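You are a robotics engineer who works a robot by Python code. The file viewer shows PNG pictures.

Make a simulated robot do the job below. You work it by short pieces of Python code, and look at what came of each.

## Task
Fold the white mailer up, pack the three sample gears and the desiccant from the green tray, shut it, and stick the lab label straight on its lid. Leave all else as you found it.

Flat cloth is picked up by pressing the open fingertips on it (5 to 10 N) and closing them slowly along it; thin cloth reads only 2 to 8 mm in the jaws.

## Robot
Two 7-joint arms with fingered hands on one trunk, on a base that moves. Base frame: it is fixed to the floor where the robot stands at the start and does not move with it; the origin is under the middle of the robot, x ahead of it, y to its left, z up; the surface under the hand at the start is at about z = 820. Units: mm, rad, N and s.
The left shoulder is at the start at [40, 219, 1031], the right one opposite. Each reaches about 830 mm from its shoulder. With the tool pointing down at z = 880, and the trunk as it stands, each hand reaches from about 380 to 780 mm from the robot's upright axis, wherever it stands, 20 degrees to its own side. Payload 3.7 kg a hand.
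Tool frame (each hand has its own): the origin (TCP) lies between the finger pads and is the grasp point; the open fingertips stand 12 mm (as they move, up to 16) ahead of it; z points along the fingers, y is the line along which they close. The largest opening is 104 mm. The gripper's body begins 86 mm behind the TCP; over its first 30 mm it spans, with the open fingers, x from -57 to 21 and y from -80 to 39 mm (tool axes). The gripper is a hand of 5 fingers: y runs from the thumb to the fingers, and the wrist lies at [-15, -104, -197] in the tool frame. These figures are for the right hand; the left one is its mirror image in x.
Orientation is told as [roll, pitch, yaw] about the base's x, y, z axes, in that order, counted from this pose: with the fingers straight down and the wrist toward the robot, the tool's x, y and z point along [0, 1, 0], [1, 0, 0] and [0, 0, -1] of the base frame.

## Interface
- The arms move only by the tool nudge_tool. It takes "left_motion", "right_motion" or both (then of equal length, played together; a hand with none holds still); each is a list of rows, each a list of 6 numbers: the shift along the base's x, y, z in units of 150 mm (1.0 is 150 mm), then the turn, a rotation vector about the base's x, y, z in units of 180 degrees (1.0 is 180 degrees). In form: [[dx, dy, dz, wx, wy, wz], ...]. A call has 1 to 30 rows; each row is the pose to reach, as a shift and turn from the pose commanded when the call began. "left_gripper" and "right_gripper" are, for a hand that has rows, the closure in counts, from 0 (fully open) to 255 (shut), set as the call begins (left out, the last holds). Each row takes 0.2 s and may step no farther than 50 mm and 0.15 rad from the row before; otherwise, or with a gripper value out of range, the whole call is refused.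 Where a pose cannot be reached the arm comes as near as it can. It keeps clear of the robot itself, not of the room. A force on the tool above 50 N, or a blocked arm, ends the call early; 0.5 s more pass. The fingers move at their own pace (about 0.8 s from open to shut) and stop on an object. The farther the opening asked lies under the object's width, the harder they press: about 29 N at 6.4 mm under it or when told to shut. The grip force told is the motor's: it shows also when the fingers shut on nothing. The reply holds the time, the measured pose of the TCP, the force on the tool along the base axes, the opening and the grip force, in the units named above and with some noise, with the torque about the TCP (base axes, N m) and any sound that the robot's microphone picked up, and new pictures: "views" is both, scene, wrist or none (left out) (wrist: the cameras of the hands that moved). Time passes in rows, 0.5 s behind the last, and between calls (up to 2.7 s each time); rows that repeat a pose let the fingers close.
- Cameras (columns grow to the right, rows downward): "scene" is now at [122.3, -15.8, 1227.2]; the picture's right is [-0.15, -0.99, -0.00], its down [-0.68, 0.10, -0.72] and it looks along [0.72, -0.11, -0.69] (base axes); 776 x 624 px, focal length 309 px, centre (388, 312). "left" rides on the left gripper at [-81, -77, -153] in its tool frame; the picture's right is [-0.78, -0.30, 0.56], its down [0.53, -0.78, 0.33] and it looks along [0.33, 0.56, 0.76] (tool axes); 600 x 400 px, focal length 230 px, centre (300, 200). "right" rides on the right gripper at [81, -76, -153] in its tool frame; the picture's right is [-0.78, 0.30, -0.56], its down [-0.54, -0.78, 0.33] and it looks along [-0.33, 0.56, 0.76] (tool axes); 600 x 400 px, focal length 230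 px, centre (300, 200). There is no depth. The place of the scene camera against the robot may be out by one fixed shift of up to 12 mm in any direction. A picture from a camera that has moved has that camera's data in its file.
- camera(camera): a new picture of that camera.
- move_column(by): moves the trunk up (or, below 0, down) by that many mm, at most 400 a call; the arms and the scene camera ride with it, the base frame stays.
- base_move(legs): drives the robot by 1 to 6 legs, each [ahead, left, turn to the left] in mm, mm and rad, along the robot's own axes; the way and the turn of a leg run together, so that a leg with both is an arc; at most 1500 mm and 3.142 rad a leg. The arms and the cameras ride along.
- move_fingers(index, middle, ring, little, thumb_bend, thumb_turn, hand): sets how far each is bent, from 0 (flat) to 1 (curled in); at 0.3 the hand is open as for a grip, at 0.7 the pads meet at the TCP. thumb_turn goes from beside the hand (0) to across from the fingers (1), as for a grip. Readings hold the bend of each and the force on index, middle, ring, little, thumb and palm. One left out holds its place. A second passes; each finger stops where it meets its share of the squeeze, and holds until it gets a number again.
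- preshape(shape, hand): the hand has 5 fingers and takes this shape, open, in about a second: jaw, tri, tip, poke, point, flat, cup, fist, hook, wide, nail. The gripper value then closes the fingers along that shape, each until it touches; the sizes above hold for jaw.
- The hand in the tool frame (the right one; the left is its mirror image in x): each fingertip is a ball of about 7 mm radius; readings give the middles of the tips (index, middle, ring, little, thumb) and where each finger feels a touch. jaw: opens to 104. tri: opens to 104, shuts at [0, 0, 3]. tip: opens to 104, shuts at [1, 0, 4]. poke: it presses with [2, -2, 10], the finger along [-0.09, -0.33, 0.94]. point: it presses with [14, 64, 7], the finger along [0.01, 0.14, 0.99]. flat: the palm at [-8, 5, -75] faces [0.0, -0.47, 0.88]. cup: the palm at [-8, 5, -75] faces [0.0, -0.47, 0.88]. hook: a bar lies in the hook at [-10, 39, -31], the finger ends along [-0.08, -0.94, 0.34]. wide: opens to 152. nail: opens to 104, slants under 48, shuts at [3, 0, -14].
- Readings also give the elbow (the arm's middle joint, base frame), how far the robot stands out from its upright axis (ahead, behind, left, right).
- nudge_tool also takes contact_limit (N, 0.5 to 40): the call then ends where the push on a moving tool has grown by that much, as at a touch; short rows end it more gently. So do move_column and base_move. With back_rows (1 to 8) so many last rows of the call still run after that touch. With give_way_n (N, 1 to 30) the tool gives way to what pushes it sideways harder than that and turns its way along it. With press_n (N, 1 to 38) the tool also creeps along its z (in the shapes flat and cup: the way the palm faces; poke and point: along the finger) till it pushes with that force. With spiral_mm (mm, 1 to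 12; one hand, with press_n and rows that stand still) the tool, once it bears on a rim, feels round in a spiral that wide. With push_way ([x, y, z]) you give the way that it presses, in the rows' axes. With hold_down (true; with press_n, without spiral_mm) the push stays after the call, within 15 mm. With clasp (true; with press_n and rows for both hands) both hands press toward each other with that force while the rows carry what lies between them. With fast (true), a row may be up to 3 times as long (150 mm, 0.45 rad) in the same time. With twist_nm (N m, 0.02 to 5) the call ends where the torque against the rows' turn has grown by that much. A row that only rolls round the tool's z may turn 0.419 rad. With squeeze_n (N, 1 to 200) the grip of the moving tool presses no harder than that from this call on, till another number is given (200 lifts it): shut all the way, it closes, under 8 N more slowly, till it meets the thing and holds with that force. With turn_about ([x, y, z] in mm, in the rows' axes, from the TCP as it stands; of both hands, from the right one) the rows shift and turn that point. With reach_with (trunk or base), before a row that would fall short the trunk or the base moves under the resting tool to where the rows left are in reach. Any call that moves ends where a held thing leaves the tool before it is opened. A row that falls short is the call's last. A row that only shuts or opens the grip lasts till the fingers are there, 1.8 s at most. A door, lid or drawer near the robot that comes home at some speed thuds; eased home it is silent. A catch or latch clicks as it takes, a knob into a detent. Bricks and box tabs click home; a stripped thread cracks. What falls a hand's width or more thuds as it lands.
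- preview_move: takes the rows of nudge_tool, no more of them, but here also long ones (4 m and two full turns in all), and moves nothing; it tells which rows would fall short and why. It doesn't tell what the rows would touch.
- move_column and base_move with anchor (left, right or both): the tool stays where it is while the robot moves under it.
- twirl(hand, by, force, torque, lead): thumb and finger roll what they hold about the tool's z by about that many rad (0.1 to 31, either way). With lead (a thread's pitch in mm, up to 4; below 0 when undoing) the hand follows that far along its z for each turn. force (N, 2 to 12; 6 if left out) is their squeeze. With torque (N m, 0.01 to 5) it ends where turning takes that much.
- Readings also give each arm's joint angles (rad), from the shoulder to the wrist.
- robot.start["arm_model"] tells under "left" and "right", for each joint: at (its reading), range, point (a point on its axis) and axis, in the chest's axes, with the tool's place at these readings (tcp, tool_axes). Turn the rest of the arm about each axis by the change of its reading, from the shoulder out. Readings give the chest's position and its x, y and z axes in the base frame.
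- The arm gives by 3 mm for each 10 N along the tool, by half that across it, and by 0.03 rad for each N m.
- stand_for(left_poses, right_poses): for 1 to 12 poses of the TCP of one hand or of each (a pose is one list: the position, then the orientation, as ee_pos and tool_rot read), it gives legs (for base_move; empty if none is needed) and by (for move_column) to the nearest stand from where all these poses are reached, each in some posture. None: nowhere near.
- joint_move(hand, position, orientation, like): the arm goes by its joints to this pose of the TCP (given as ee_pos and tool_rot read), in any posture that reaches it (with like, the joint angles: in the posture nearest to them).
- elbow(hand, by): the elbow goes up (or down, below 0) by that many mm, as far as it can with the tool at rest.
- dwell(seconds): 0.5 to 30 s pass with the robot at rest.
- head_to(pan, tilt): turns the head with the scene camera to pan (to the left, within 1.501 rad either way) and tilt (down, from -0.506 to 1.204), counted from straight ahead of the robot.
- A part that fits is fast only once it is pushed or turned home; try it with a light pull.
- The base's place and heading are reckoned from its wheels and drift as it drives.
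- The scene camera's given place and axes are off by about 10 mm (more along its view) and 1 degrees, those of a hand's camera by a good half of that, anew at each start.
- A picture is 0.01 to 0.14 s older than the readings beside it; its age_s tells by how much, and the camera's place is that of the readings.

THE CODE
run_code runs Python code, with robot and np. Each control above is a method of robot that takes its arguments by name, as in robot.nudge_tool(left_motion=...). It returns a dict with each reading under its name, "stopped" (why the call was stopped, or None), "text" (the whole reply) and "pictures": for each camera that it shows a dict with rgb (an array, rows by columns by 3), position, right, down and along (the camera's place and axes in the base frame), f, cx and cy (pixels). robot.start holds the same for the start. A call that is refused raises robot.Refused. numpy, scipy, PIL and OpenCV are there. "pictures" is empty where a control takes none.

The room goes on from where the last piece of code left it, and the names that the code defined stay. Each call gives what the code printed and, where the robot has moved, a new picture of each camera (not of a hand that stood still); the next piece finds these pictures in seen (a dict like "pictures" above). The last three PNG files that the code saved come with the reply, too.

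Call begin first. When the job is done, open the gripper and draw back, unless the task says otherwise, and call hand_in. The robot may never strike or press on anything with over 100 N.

Request:
begin()

```text
The code runs in /workdir/runs/start0.
clock: 0.0
left_ee_pos: [345.9, 103.1, 1195.3]
left_tool_rot: [0.001, 0.0, 0.0]
left_ft_force: [-0.2, 0.2, 0.1]
left_torque: [-0.05, -0.03, 0.02]
left_width: 103.7
left_grip_force: 0.0
left_shape: jaw
left_bend: [0.3, 0.3, 0.3, 0.3, 0.3, 0.97]
left_finger forces: [0.0, 0.0, 0.0, 0.0, 0.0, 0.0]
left_fingertips: [[-6.1, 57.7, 2.2], [11.0, 59.1, 4.0], [28.0, 59.8, 0.0], [43.3, 55.9, -18.6], [-0.2, -59.2, 1.3]]
left_joint angles: [2.489, 0.569, -1.374, 1.728, 1.864, -1.866, 1.227]
left_elbow: [204.5, 373.6, 1253.2]
right_ee_pos: [497.9, -205.9, 1051.4]
right_tool_rot: [0.003, 0.002, 0.0]
right_ft_force: [0.1, -0.1, 0.5]
right_torque: [0.02, 0.01, -0.04]
right_width: 103.8
right_grip_force: 0.0
right_shape: jaw
right_bend: [0.3, 0.3, 0.3, 0.3, 0.3, 0.97]
right_finger forces: [0.0, 0.1, 0.0, 0.1, 0.1, 0.0]
right_fingertips: [[6.2, 58.4, 2.0], [-11.8, 58.6, 3.9], [-27.7, 59.5, -0.5], [-42.2, 57.6, -19.2], [0.3, -59.5, 2.4]]
right_joint angles: [1.822, 0.806, -1.159, 1.782, -1.81, 1.742, -2.243]
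right_elbow: [262.2, -435.1, 1096.2]
trunk travel left (down, up): [-268.0, 204.0]
robot x, y, heading: [1.6, -0.4, 0.003]
stands out: [574.0, 412.0, 442.0, 511.0]
chest position: [1.4, -0.0, 1030.3]
chest axes: [[1.0, 0.0, -0.0011], [0.0, 1.0, 0.0005], [0.0011, -0.0005, 1.0]]
head pan, tilt: [-0.15, 0.761]
at 0 s; pictures: scene, right, left
```

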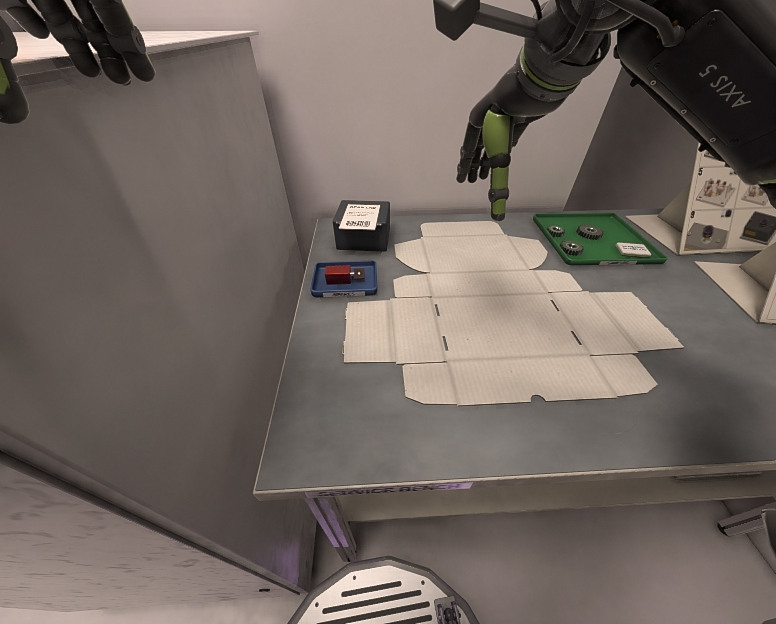

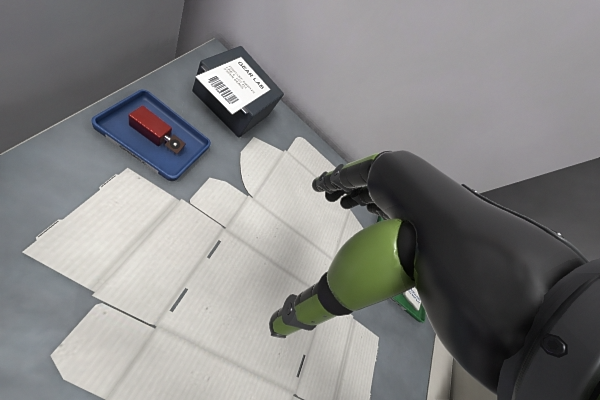

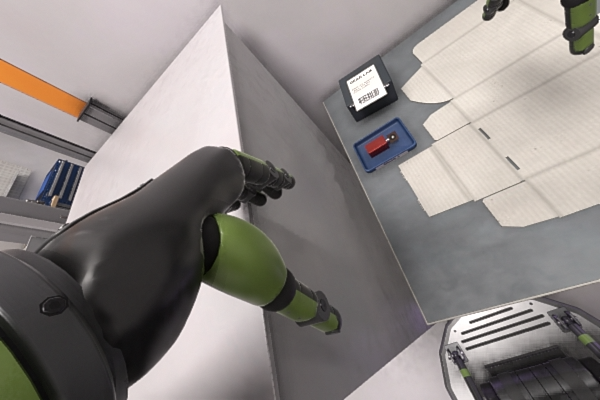

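```python
import numpy as np, cv2, json
from PIL import Image
print({k:(v if k not in('pictures','text') else None) for k,v in robot.start.items()})
for k,p in robot.start['pictures'].items():
    print(k,{a:b for a,b in p.items() if a!='rgb'})
S0=robot.start['pictures']
def save(p,name,crop=None,sc=2):
    im=p['rgb'] if isinstance(p,dict) else p
    if crop: im=im[crop[1]:crop[3],crop[0]:crop[2]]
    im=cv2.resize(np.ascontiguousarray(im),None,fx=sc,fy=sc,interpolation=cv2.INTER_CUBIC)
    Image.fromarray(im).save(name)
save(S0['scene'],'a.png',(290,180,720,420),3)
r=robot.head_to(pan=-0.7,tilt=0.6)
save(r['pictures']['scene'],'b.png',None,2)
```

```text
{'stopped': None, 'text': None, 'clock': 0.0, 'left_ee_pos': [345.9, 103.1, 1195.3], 'left_tool_rot': [0.001, 0.0, 0.0], 'left_ft_force': [-0.2, 0.2, 0.1], 'left_torque': [-0.05, -0.03, 0.02], 'left_width': 103.7, 'left_grip_force': 0.0, 'left_shape': 'jaw', 'left_bend': [0.3, 0.3, 0.3, 0.3, 0.3, 0.97], 'left_finger forces': [0.0, 0.0, 0.0, 0.0, 0.0, 0.0], 'left_fingertips': [[-6.1, 57.7, 2.2], [11.0, 59.1, 4.0], [28.0, 59.8, 0.0], [43.3, 55.9, -18.6], [-0.2, -59.2, 1.3]], 'left_joint angles': [2.489, 0.569, -1.374, 1.728, 1.864, -1.866, 1.227], 'left_elbow': [204.5, 373.6, 1253.2], 'right_ee_pos': [497.9, -205.9, 1051.4], 'right_tool_rot': [0.003, 0.002, 0.0], 'right_ft_force': [0.1, -0.1, 0.5], 'right_torque': [0.02, 0.01, -0.04], 'right_width': 103.8, 'right_grip_force': 0.0, 'right_shape': 'jaw', 'right_bend': [0.3, 0.3, 0.3, 0.3, 0.3, 0.97], 'right_finger forces': [0.0, 0.1, 0.0, 0.1, 0.1, 0.0], 'right_fingertips': [[6.2, 58.4, 2.0], [-11.8, 58.6, 3.9], [-27.7, 59.5, -0.5], [-42.2, 57.6, -19.2], [0.3, -59.5, 2.4]], 'right_joint angles': [1.822, 0.806, -1.159, 1.782, -1.81, 1.742, -2.243], 'right_elbow': [262.2, -435.1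, 1096.2], 'trunk travel left (down, up)': [-268.0, 204.0], 'robot x, y, heading': [1.6, -0.4, 0.003], 'stands out': [574.0, 412.0, 442.0, 511.0], 'chest position': [1.4, -0.0, 1030.3], 'chest axes': [[1.0, 0.0, -0.0011], [0.0, 1.0, 0.0005], [0.0011, -0.0005, 1.0]], 'head pan, tilt': [-0.15, 0.761], 'pictures': None, 'arm_model': {'left': {'at': [2.48901, 0.56985, -1.37357, 1.7277, 1.86366, -1.86628, 1.22627], 'range': [[-1.15192, 2.96706], [-0.40143, 2.56563], [-2.56563, 2.56563], [0.03491, 2.51327], [-2.86234, 2.86234], [-2.00713, 2.00713], [-3.00197, 3.00197]], 'point': [[38.8, 151.1, 0.6], [38.8, 219.6, 0.5], [87.4, 271.0, 64.2], [204.1, 374.3, 223.6], [222.5, 298.1, 278.7], [239.0, 119.0, 364.0], [272.1, 118.9, 320.1]], 'axis': [[0.0, -1.0, 0.0005], [-0.7953, 0.0003, 0.6063], [-0.5105, -0.5398, -0.6694], [0.8439, -0.1652, -0.5104], [-0.0831, 0.8997, -0.4286], [-0.751, -0.3392, -0.5665], [-0.6025, 0.001, 0.7982]], 'slides': [False, False, False, False, False, False, False], 'tcp': [343.6, 103.7, 166.9], 'tool_axes': [[-0.0006, 1.0, -0.0017], [1.0, 0.0006, 0.0008], [0.0008, -0.0017, -1.0]]}, 'right': {'at': [1.823, 0.80634, -1.15838, 1.78111, -1.81043, 1.74114, -2.24292], 'range': [[-1.15192, 2.96706], [-0.40143, 2.56563], [-2.56563, 2.56563], [0.03491, 2.51327], [-2.86234, 2.86234], [-2.00713, 2.00713], [-3.00197, 3.00197]], 'point': [[38.8, -150.1, 0.7], [38.8, -218.7, 0.7], [102.6, -287.3, 17.3], [262.2, -434.9, 66.9], [313.9, -374.1, 120.0], [391.1, -220.6, 220.5], [424.2, -220.5, 176.6]], 'axis': [[0.0, -1.0, 0.0005], [0.2506, -0.0005, -0.9681], [0.6701, -0.7216, 0.1738], [-0.5097, -0.2771, 0.8145], [0.3878, 0.7711, 0.505], [-0.6251, 0.6226, -0.4707], [0.6018, 0.0005, -0.7986]], 'slides': [False, False, False, False, False, False, False], 'tcp': [495.6, -205.4, 23.3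], 'tool_axes': [[-0.0002, 1.0, 0.0004], [1.0, 0.0002, 0.0], [0.0, 0.0004, -1.0]]}}}
scene {'position': array([ 122.3,  -15.8, 1227.2]), 'right': array([-1.496e-01, -9.887e-01, -3.000e-04]), 'down': array([-0.6828,  0.1035, -0.7233]), 'along': array([ 0.7151, -0.108 , -0.6906]), 'f': 309.1, 'cx': 388.0, 'cy': 312.0, 'age_s': 0.052}
right {'position': array([ 421.3, -125.3, 1204. ]), 'right': array([ 0.298 , -0.777 ,  0.5545]), 'down': array([-0.7771, -0.5347, -0.3317]), 'along': array([ 0.5543, -0.332 , -0.7632]), 'f': 229.6, 'cx': 300.0, 'cy': 200.0, 'age_s': 0.052}
left {'position': array([ 269.8,   19.6, 1348.7]), 'right': array([-0.2954, -0.7772, -0.5555]), 'down': array([-0.7788,  0.5327, -0.3313]), 'along': array([ 0.5534,  0.3348, -0.7626]), 'f': 229.6, 'cx': 300.0, 'cy': 200.0, 'age_s': 0.033}
at 1 s; pictures: scene, a.png, b.png
```

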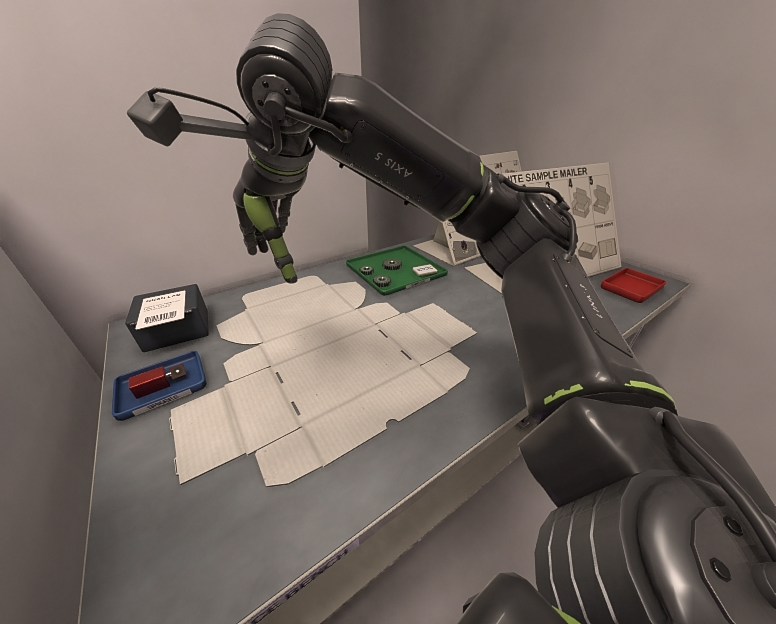

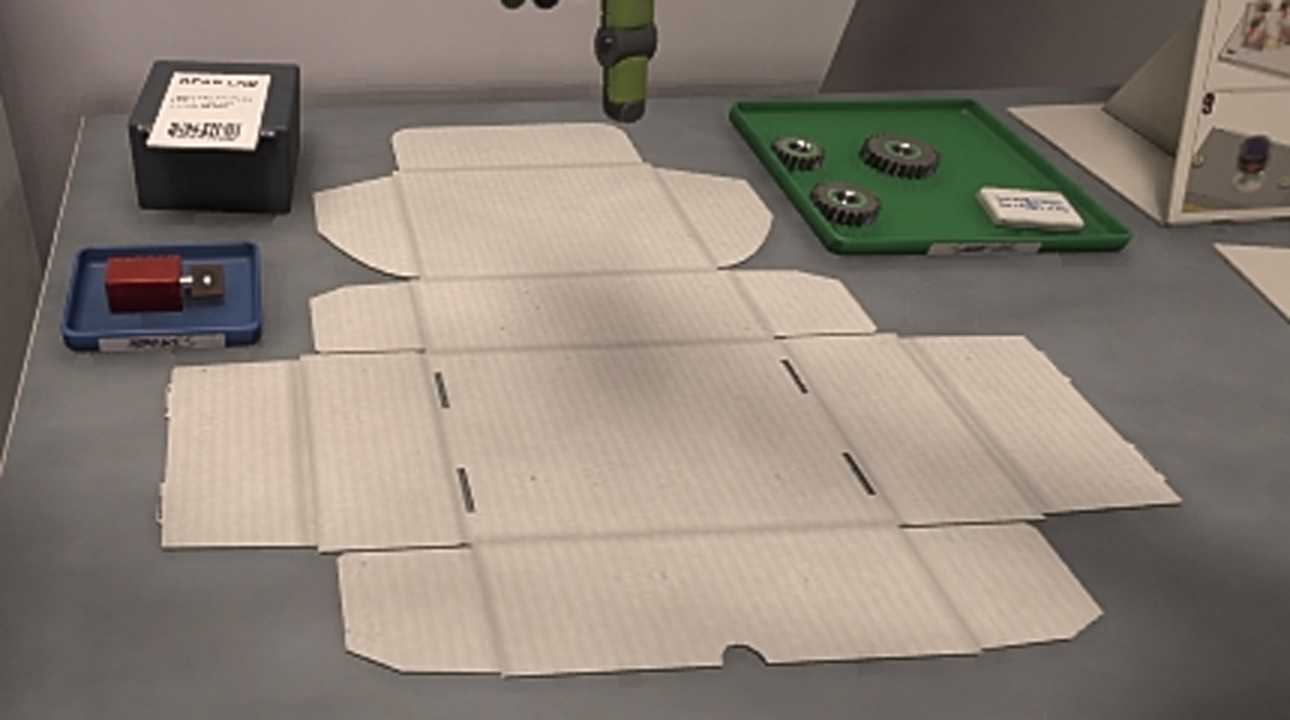

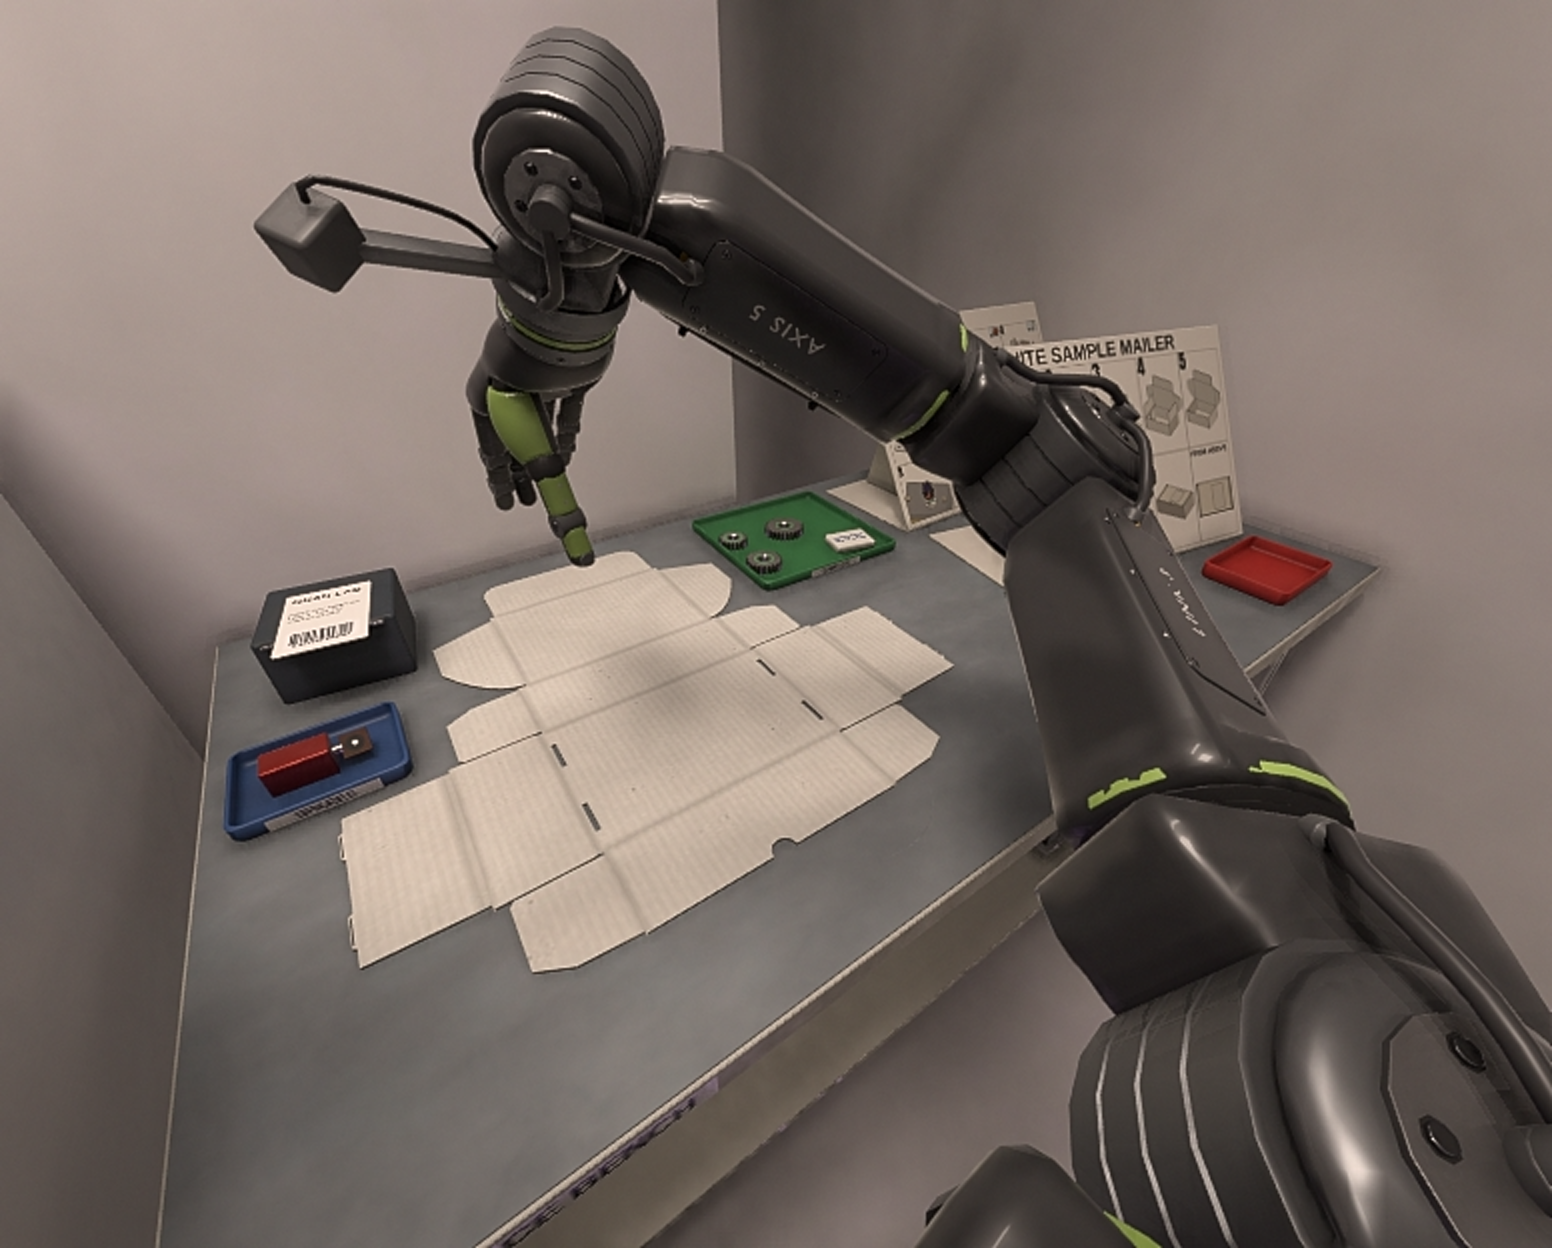

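```python
from scipy.spatial.transform import Rotation as Rot, Slerp
np.set_printoptions(precision=2,suppress=True,linewidth=200)
R0=np.array([[0,1,0],[1,0,0],[0,0,-1.]]).T
def rpy2R(r): return Rot.from_euler('xyz',r).as_matrix()@R0
def R2rpy(R): return Rot.from_matrix(R@R0.T).as_euler('xyz')
def ray(p,u,v):
    d=p['along']+p['right']*(u-p['cx'])/p['f']+p['down']*(v-p['cy'])/p['f']
    return d/np.linalg.norm(d)
def unp(p,u,v,z=820):
    d=ray(p,u,v); t=(z-p['position'][2])/d[2]; return p['position']+t*d
def proj(p,X):
    d=np.asarray(X,float)-p['position']; a=d@p['along']
    return np.stack([p['cx']+p['f']*(d@p['right'])/a,p['cy']+p['f']*(d@p['down'])/a],-1)
def tri(obs):
    A=np.zeros((3,3));b=np.zeros(3)
    for p,u,v in obs:
        d=ray(p,u,v);M=np.eye(3)-np.outer(d,d);A+=M;b+=M@p['position']
    X=np.linalg.solve(A,b)
    return X,[np.round(proj(p,X)-[u,v],1) for p,u,v in obs]
def ortho(p,x0,x1,y0,y1,z=820,s=2,grid=50,name=None):
    xs=np.arange(x1,x0,-1/s);ys=np.arange(y1,y0,-1/s)
    X,Y=np.meshgrid(xs,ys,indexing='ij')
    P=np.stack([X,Y,np.full_like(X,z)],-1)
    uv=proj(p,P).astype(np.float32)
    im=cv2.remap(np.ascontiguousarray(p['rgb']),uv[...,0],uv[...,1],cv2.INTER_CUBIC)
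    if grid:
        for x in range(int(np.ceil(x0/grid))*grid,int(x1)+1,grid):
            r=int((x1-x)*s); cv2.line(im,(0,r),(12,r),(255,255,0),1); cv2.putText(im,str(x),(14,r+4),0,0.4,(255,255,0),1)
            for y in range(int(np.ceil(y0/grid))*grid,int(y1)+1,grid):
                c=int((y1-y)*s); cv2.drawMarker(im,(c,r),(255,0,0),cv2.MARKER_CROSS,6,1)
        for y in range(int(np.ceil(y0/grid))*grid,int(y1)+1,grid):
            c=int((y1-y)*s); cv2.line(im,(c,0),(c,12),(255,255,0),1); cv2.putText(im,str(y),(c-14,24),0,0.4,(255,255,0),1)
    if name: Image.fromarray(im).save(name)
    return im
ortho(S0['scene'],230,850,-650,150,name='a.png',s=1.6)
ortho(S0['right'],230,850,-650,150,name='b.png',s=1.6)
ortho(S0['left'],230,850,-650,150,name='c.png',s=1.6)
```

```text
at 1 s; pictures: a.png, b.png, c.png
```

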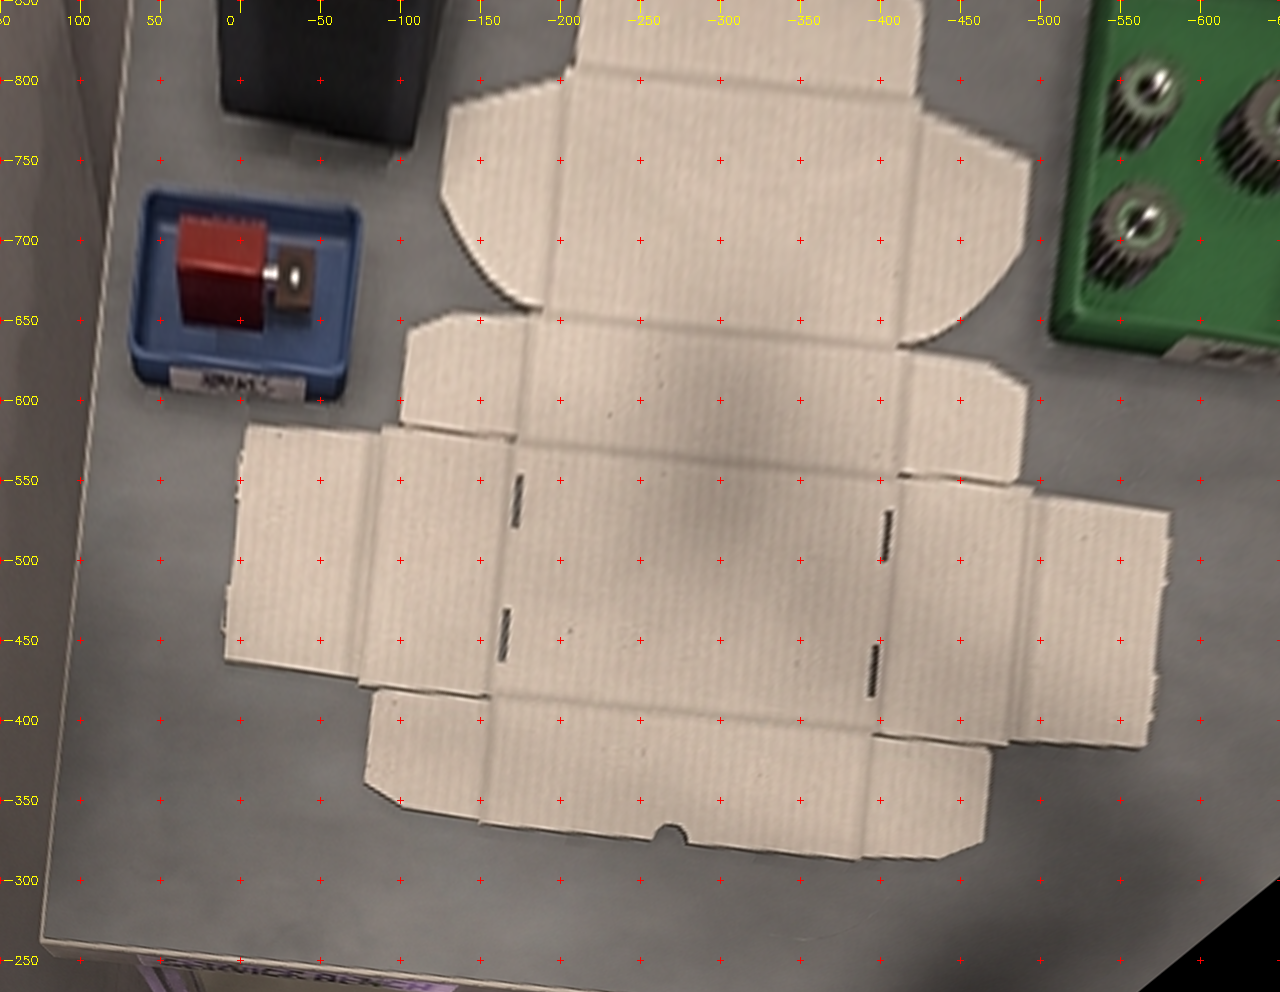

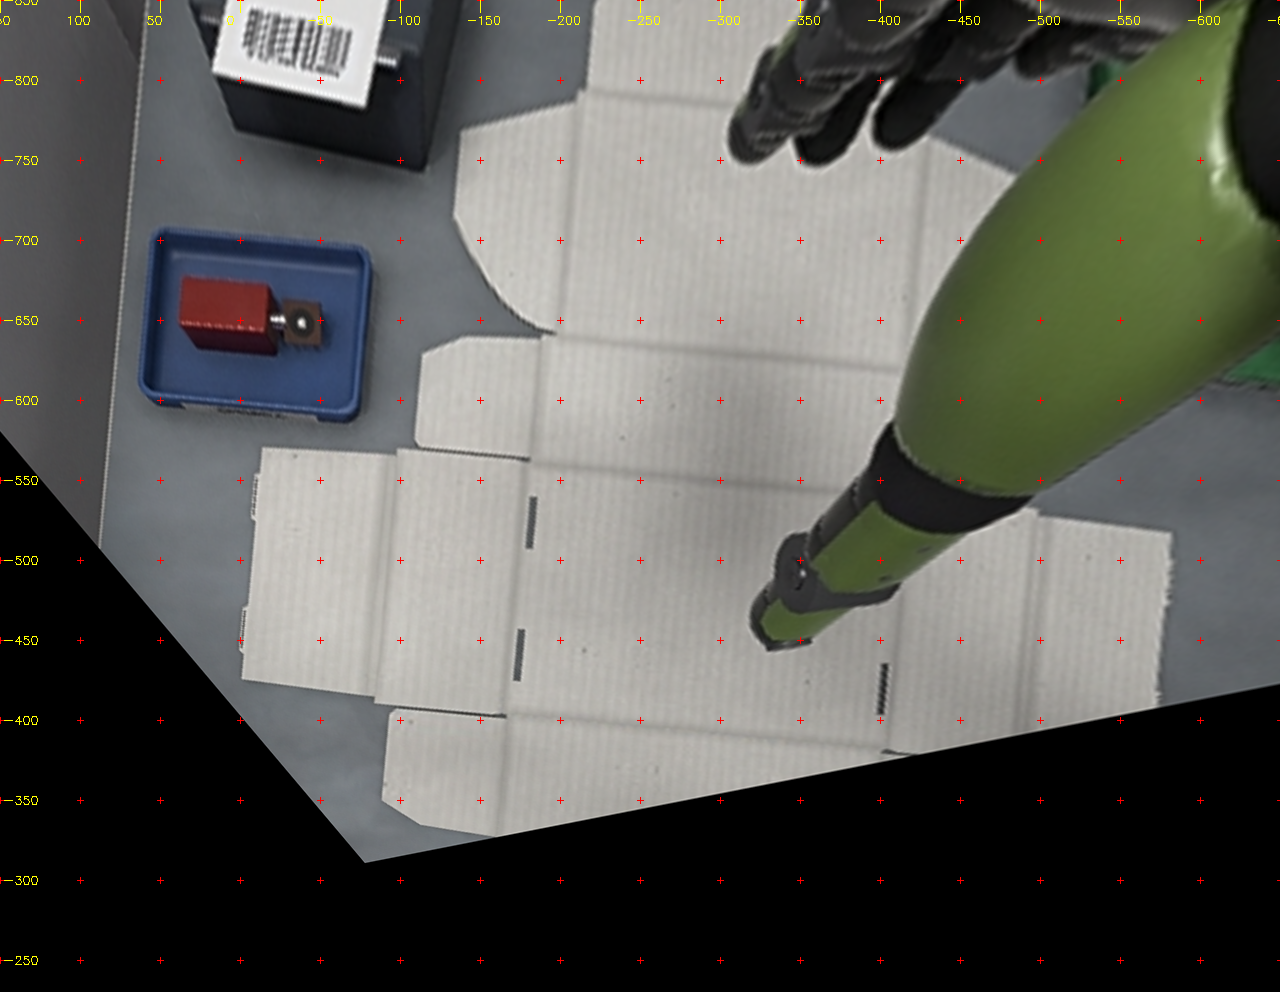

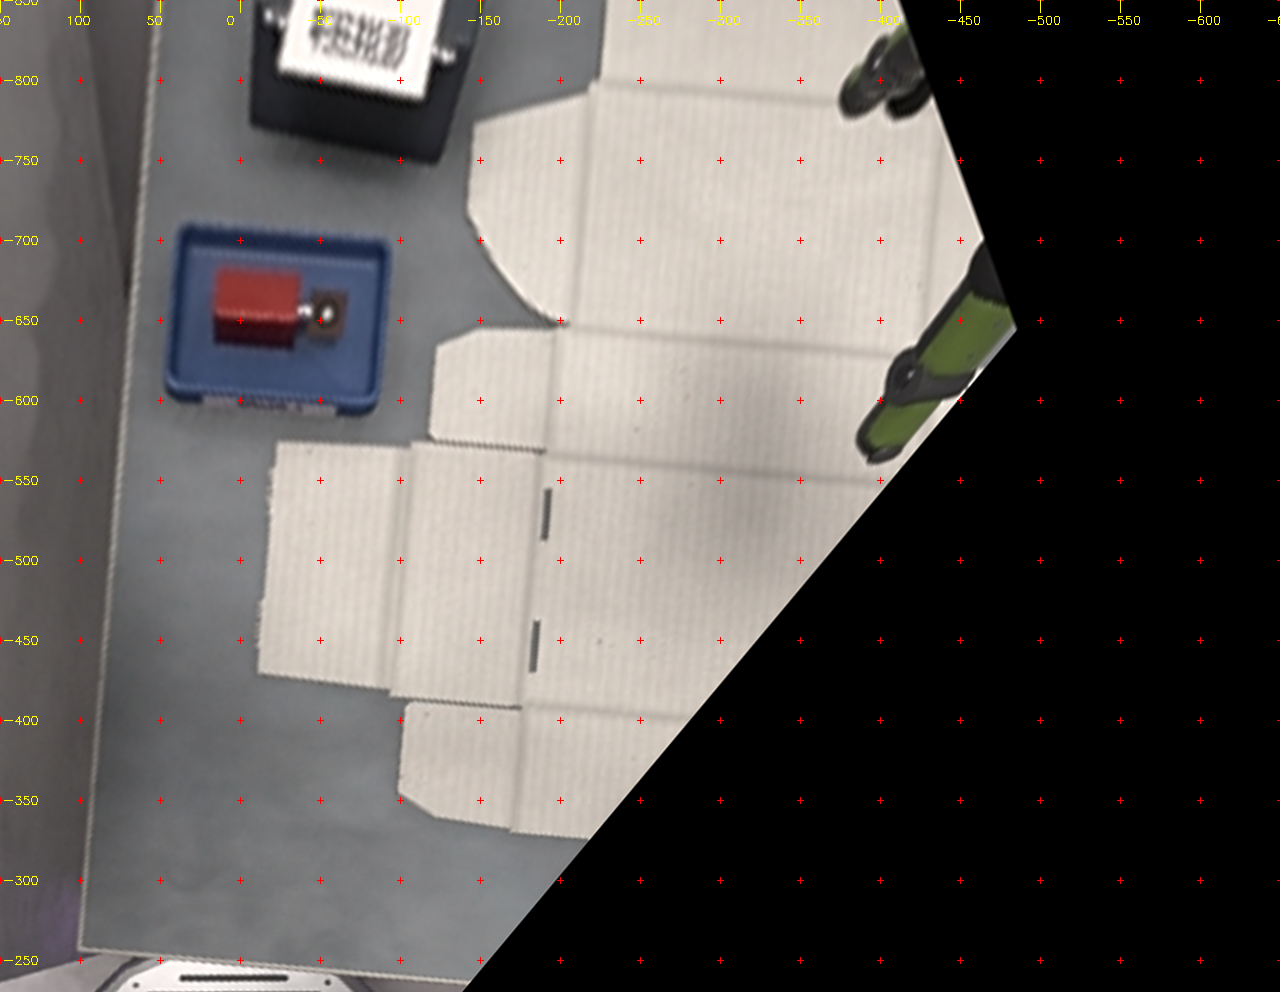

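```python
r=robot.head_to(pan=-0.6,tilt=1.2)
save(r['pictures']['scene'],'a.png',None,1.5)
r=robot.head_to(pan=0.7,tilt=0.7)
save(r['pictures']['scene'],'b.png',None,1.5)
r=robot.head_to(pan=-1.5,tilt=0.7)
print(r['text'])
```

```text
clock: 7.1
left_ee_pos: [345.8, 102.9, 1195.5]
left_tool_rot: [0.001, 0.0, 0.0]
left_ft_force: [0.9, 0.4, -0.5]
left_torque: [0.01, 0.02, 0.0]
left_width: 103.7
left_grip_force: 0.1
left_shape: jaw
left_bend: [0.3, 0.3, 0.3, 0.3, 0.3, 0.97]
left_finger forces: [0.0, 0.1, 0.0, 0.0, 0.0, 0.0]
left_fingertips: [[-6.1, 57.7, 2.2], [11.0, 59.1, 4.0], [28.0, 59.8, 0.0], [43.3, 55.9, -18.6], [-0.2, -59.2, 1.3]]
left_joint angles: [2.489, 0.569, -1.374, 1.726, 1.864, -1.868, 1.225]
left_elbow: [204.3, 372.5, 1255.2]
right_ee_pos: [498.1, -206.3, 1051.2]
right_tool_rot: [0.003, 0.003, 0.0]
right_ft_force: [-0.8, -0.2, 0.5]
right_torque: [-0.02, -0.04, -0.03]
right_width: 103.8
right_grip_force: 0.1
right_shape: jaw
right_bend: [0.3, 0.3, 0.3, 0.3, 0.3, 0.97]
right_finger forces: [0.0, 0.0, 0.1, 0.0, 0.0, 0.0]
right_fingertips: [[6.2, 58.4, 2.0], [-11.8, 58.6, 3.9], [-27.7, 59.5, -0.5], [-42.2, 57.6, -19.2], [0.3, -59.5, 2.4]]
right_joint angles: [1.822, 0.806, -1.159, 1.78, -1.81, 1.74, -2.244]
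right_elbow: [261.6, -438.1, 1096.5]
trunk travel left (down, up): [-268.0, 204.0]
robot x, y, heading: [1.6, -0.4, 0.003]
stands out: [574.0, 412.0, 441.0, 511.0]
chest position: [1.3, -0.0, 1030.3]
chest axes: [[1.0, 0.0, -0.0011], [0.0, 1.0, 0.0005], [0.0011, -0.0005, 1.0]]
head pan, tilt: [-1.499, 0.702]
at 7 s; pictures: scene, a.png, b.png
```

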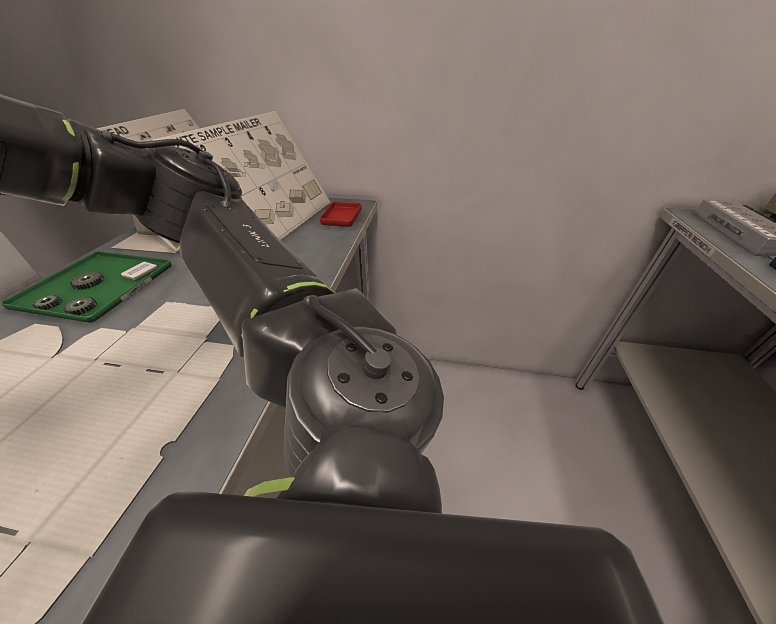

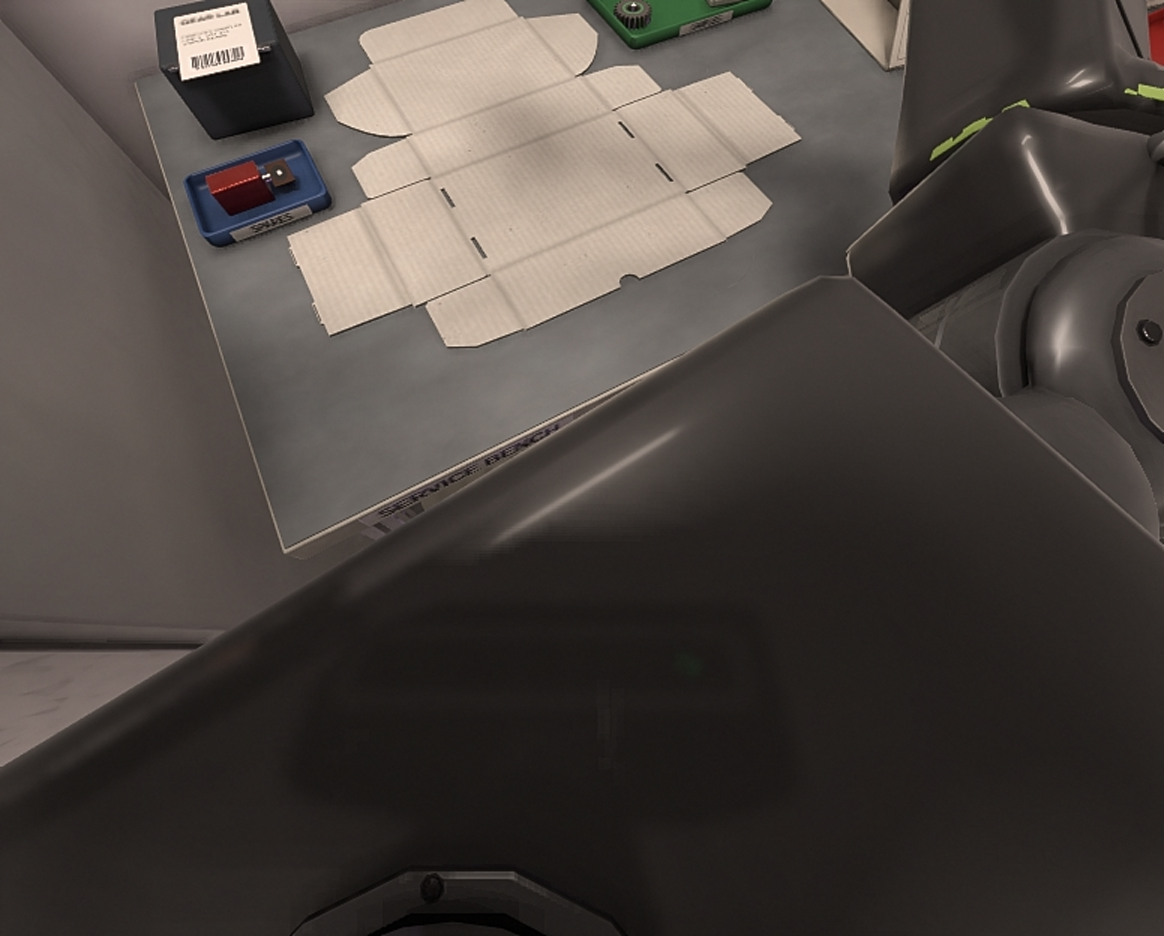

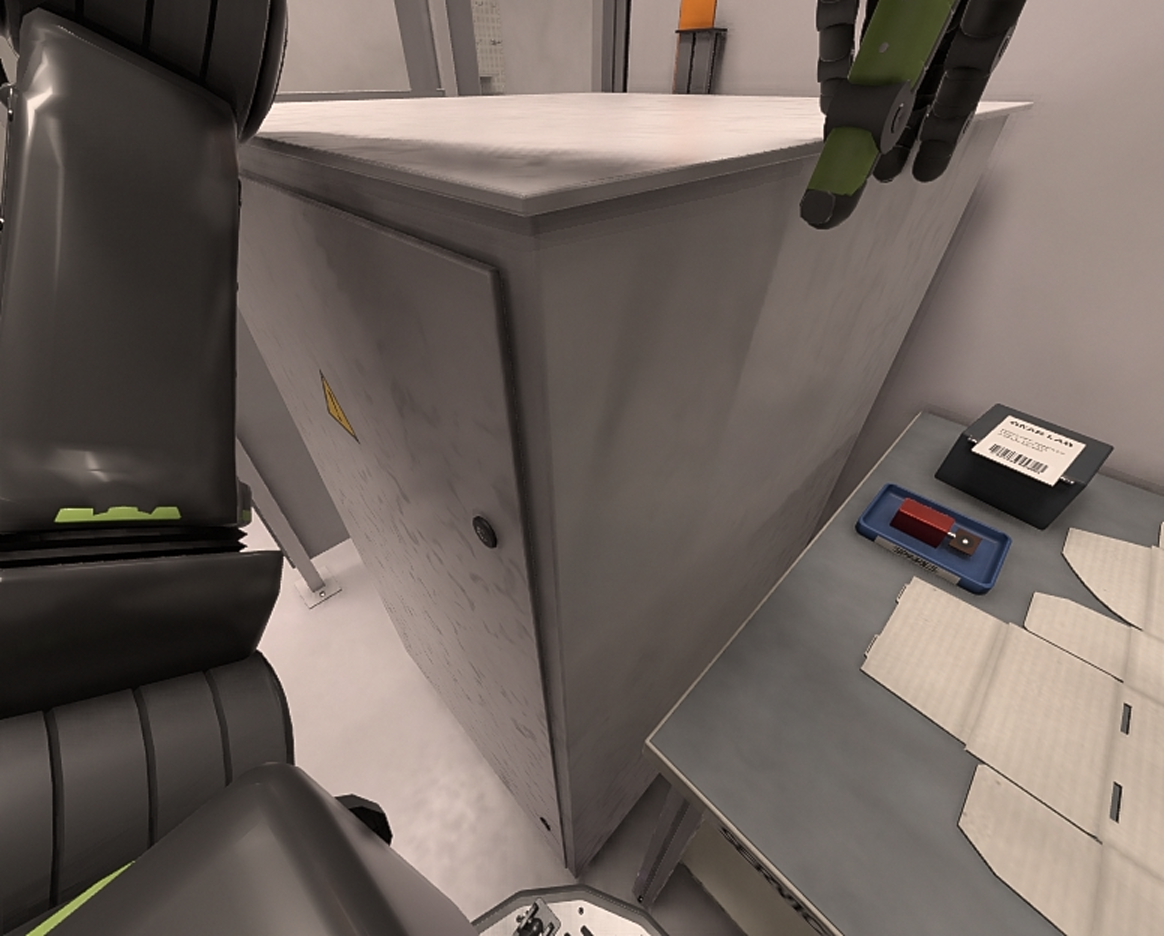

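```python
class St: pass
G=St(); G.r=r; G.cmd={}
def meas(h,r=None):
    r=r or G.r
    return np.array(r[h+'_ee_pos'],float),rpy2R(r[h+'_tool_rot'])
def sync(h=None):
    for k in ([h] if h else ['left','right']): G.cmd[k]=meas(k)
sync()
def rep(r,hands=('left','right'),extra=False):
    G.r=r
    s='t=%.0f'%r['clock']
    if r['stopped']: s+=' STOP: '+str(r['stopped'])
    for h in hands:
        s+='\n  %s p=%s rpy=%s F=%s w=%s ff=%s'%(h[0].upper(),r[h+'_ee_pos'],r[h+'_tool_rot'],r[h+'_ft_force'],r[h+'_width'],r[h+'_finger forces'])
        if extra: s+='\n    tips=%s bend=%s elbow=%s q=%s'%(r[h+'_fingertips'],r[h+'_bend'],r[h+'_elbow'],r[h+'_joint angles'])
    known=set(robot.start.keys())
    for k in r:
        if k not in known: s+='\n  %s: %s'%(k,r[k])
    print(s); return r
def interp(p0,Ra,p1,Rb,step=30,rstep=0.12,n=None):
    ang=np.linalg.norm(Rot.from_matrix(Rb@Ra.T).as_rotvec())
    n=n or max(1,int(np.ceil(max(np.linalg.norm(p1-p0)/step,ang/rstep))))
    rv=Rot.from_matrix(Rb@Ra.T).as_rotvec()
    return [(p0+(p1-p0)*i/n,Rot.from_rotvec(rv*i/n).as_matrix()@Ra) for i in range(1,n+1)]
def torows(h,poses):
    p0,Ra=G.cmd[h]
    return [list(map(float,(p-p0)/150))+list(map(float,Rot.from_matrix(R@Ra.T).as_rotvec()/np.pi)) for p,R in poses]
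def dens(h,wps,step=30,rstep=0.12):
    p,R=G.cmd[h];out=[]
    for w in wps:
        q,Q=w
        q=np.array(q,float) if q is not None else p; Q=R if Q is None else Q
        out+=interp(p,R,q,Q,step,rstep);p,R=q,Q
    return out
def play(L=None,Rr=None,lg=None,rg=None,quiet=False,**kw):
    P={k:list(v) for k,v in (('left',L),('right',Rr)) if v is not None}
    n=max(len(v) for v in P.values())
    for v in P.values(): v+= [v[-1]]*(n-len(v))
    for i in range(0,n,30):
        a=dict(kw)
        for h,v in P.items(): a[h+'_motion']=torows(h,v[i:i+30])
        if i==0:
            if lg is not None: a['left_gripper']=lg
            if rg is not None: a['right_gripper']=rg
        r=robot.nudge_tool(**a); G.r=r
        for h,v in P.items():
            G.cmd[h]=v[i:i+30][-1]
            if r['stopped'] or 'press_n' in kw or 'give_way_n' in kw: sync(h)
            else:
                e=np.linalg.norm(meas(h)[0]-G.cmd[h][0])
                if e>6: print('!! %s off by %.1f'%(h,e))
        if r['stopped']: break
    if not quiet or r['stopped']: rep(r,tuple(P))
    return r
def go(h,p=None,R=None,step=30,rstep=0.12,g=None,**kw):
    return gow(h,[(p,R)],step,rstep,g,**kw)
def gow(h,wps,step=30,rstep=0.12,g=None,**kw):
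    ps=dens(h,wps,step,rstep)
    return play(L=ps,lg=g,**kw) if h=='left' else play(Rr=ps,rg=g,**kw)
def prev(h,wps):
    ps=[(np.array(p,float),R) for p,R in wps]
    r=robot.preview_move(**{h+'_motion':torows(h,ps)}); print(r['text']); return r
def cam(c): 
    return robot.camera(camera=c)['pictures'][c]
Rt=rpy2R([0,-0.55,-0.75])
print(Rt@np.array([-0.33,0.56,0.76]))
prev('right',[((470,-560,1080),Rt)])
```

```text
[ 0.42 -0.84 -0.36]
every row is in reach
right fingertips at the last pose, as now bent (base frame): [[510.0, -590.0, 1109.0], [499.0, -603.0, 1109.0], [486.0, -614.0, 1112.0], [468.0, -617.0, 1128.0], [433.0, -526.0, 1049.0]]
at 7 s; pictures: scene
```

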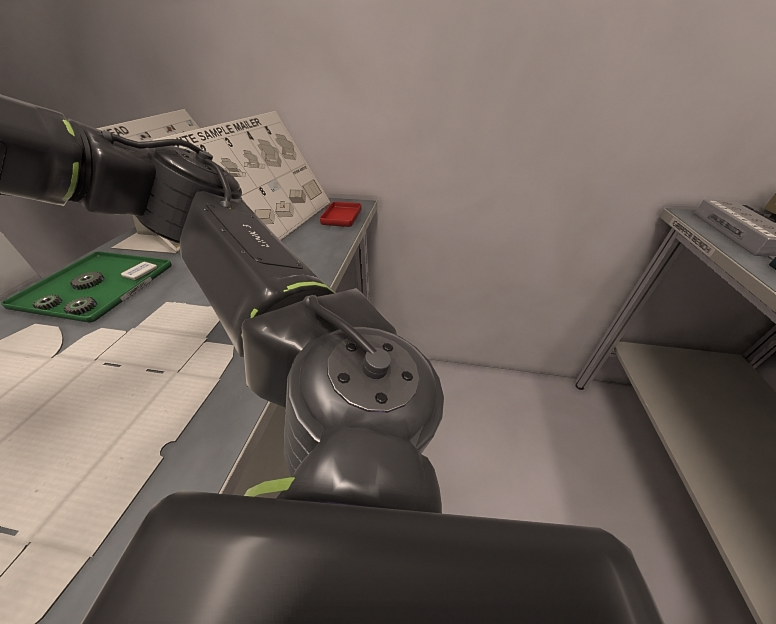

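```python
print(unp(S0['scene'],683,253),unp(S0['scene'],765,322))
Rt=rpy2R([0,-0.45,-0.8])
go('right',(400,-560,1050),Rt)
p=cam('right'); save(p,'a.png',None,2.5)
```

```text
[ 639.86 -804.94  820.  ] [ 413.32 -762.83  820.  ]
t=11
  R p=[399.5, -560.3, 1051.6] rpy=[-0.002, -0.453, -0.798] F=[-0.2, 0.2, -0.2] w=103.8 ff=[0.1, 0.0, 0.0, 0.1, 0.1, 0.0]
  right joints allow a turn about the tool's z of: [0.524, -0.698]
at 11 s; pictures: scene, right, a.png
```

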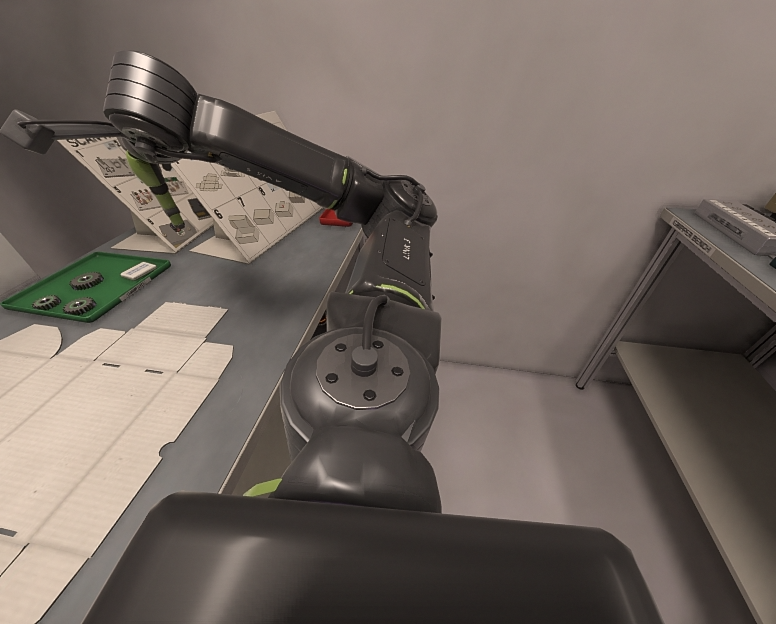

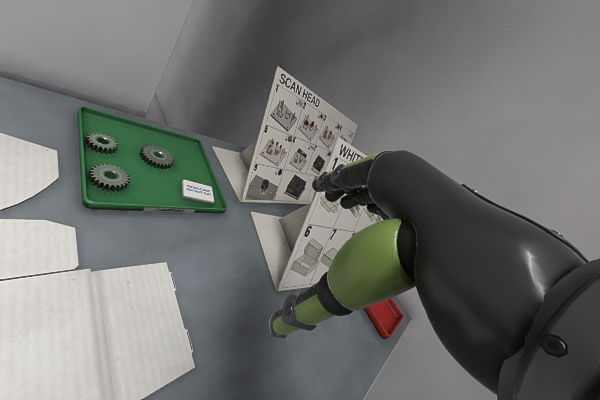

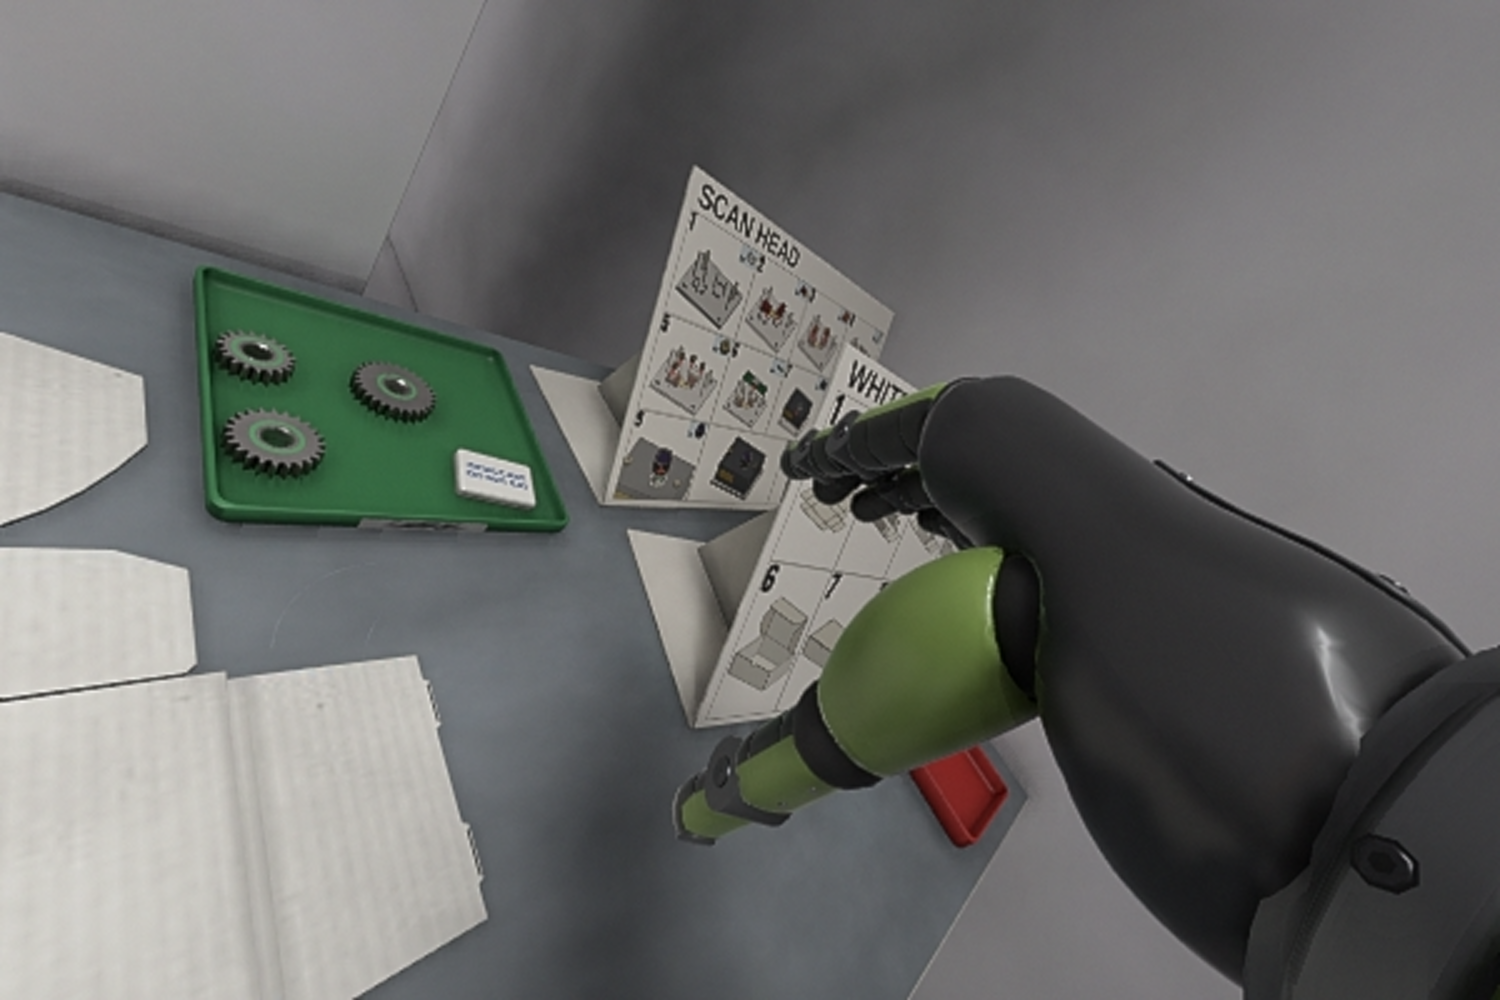

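```python
Rt=rpy2R([0,-0.6,-0.45])
prev('right',[((230,-600,1050),G.cmd['right'][1]),((200,-930,1000),Rt)])
```

```text
right hand would fall short: row 2 (row 2: joint 7 at its end (1 is at the shoulder); short by 199.0 mm and 0.227 rad; no clear posture reaches the last pose from here; it does with the base 0.0 mm ahead and -100.0 to the left; it does with the tool turned by [-0.384, 0.192, -0.297] rad about the base axes; with reach_with the robot looks for a place from which the rows are in reach)
right fingertips at the last pose, as now bent (base frame): [[246.0, -946.0, 1032.0], [240.0, -962.0, 1032.0], [230.0, -976.0, 1035.0], [213.0, -984.0, 1049.0], [156.0, -909.0, 966.0]]
at 11 s; pictures: scene
```

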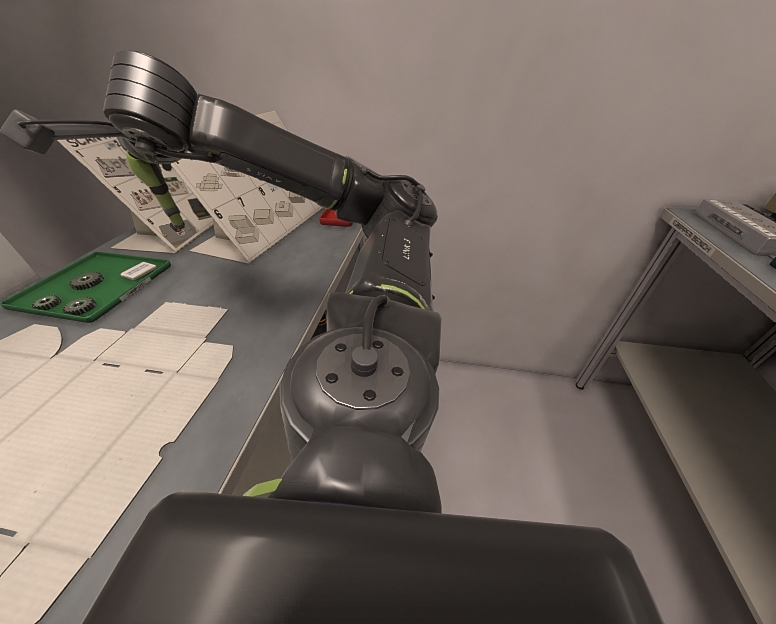

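```python
go('right',(430,-200,1000),rpy2R([0,-0.3,0.3]))
r=robot.elbow(hand='right',by=-120); rep(r,extra=True); sync()
```

```text
t=14
  R p=[431.2, -201.9, 1001.5] rpy=[-0.003, -0.303, 0.296] F=[0.5, -0.3, -1.0] w=103.9 ff=[0.1, 0.1, 0.0, 0.0, 0.0, 0.0]
  right joints allow a turn about the tool's z of: [5.585, -0.524]
t=16
  L p=[346.5, 104.0, 1195.0] rpy=[0.001, 0.0, 0.0] F=[1.5, 0.5, -0.1] w=103.7 ff=[0.0, 0.0, 0.0, 0.1, 0.1, 0.0]
    tips=[[-6.1, 57.7, 2.2], [11.0, 59.1, 4.0], [28.0, 59.8, 0.0], [43.3, 55.9, -18.6], [-0.2, -59.2, 1.3]] bend=[0.3, 0.3, 0.3, 0.3, 0.3, 0.97] elbow=[207.3, 375.6, 1254.7] q=[2.492, 0.569, -1.377, 1.728, 1.866, -1.864, 1.227]
  R p=[430.0, -200.6, 1001.6] rpy=[-0.001, -0.303, 0.295] F=[-0.6, -0.3, 0.6] w=103.9 ff=[0.1, 0.0, 0.0, 0.1, 0.0, 0.1]
    tips=[[6.2, 58.4, 2.0], [-11.8, 58.6, 3.9], [-27.7, 59.5, -0.5], [-42.2, 57.6, -19.2], [0.3, -59.5, 2.4]] bend=[0.3, 0.3, 0.3, 0.3, 0.3, 0.97] elbow=[237.3, -453.1, 941.0] q=[1.049, 0.834, -0.332, 2.334, -2.061, 1.773, -2.463]
  the left forearm leant on something, up to 13 N:
at 16 s; pictures: scene, right
```

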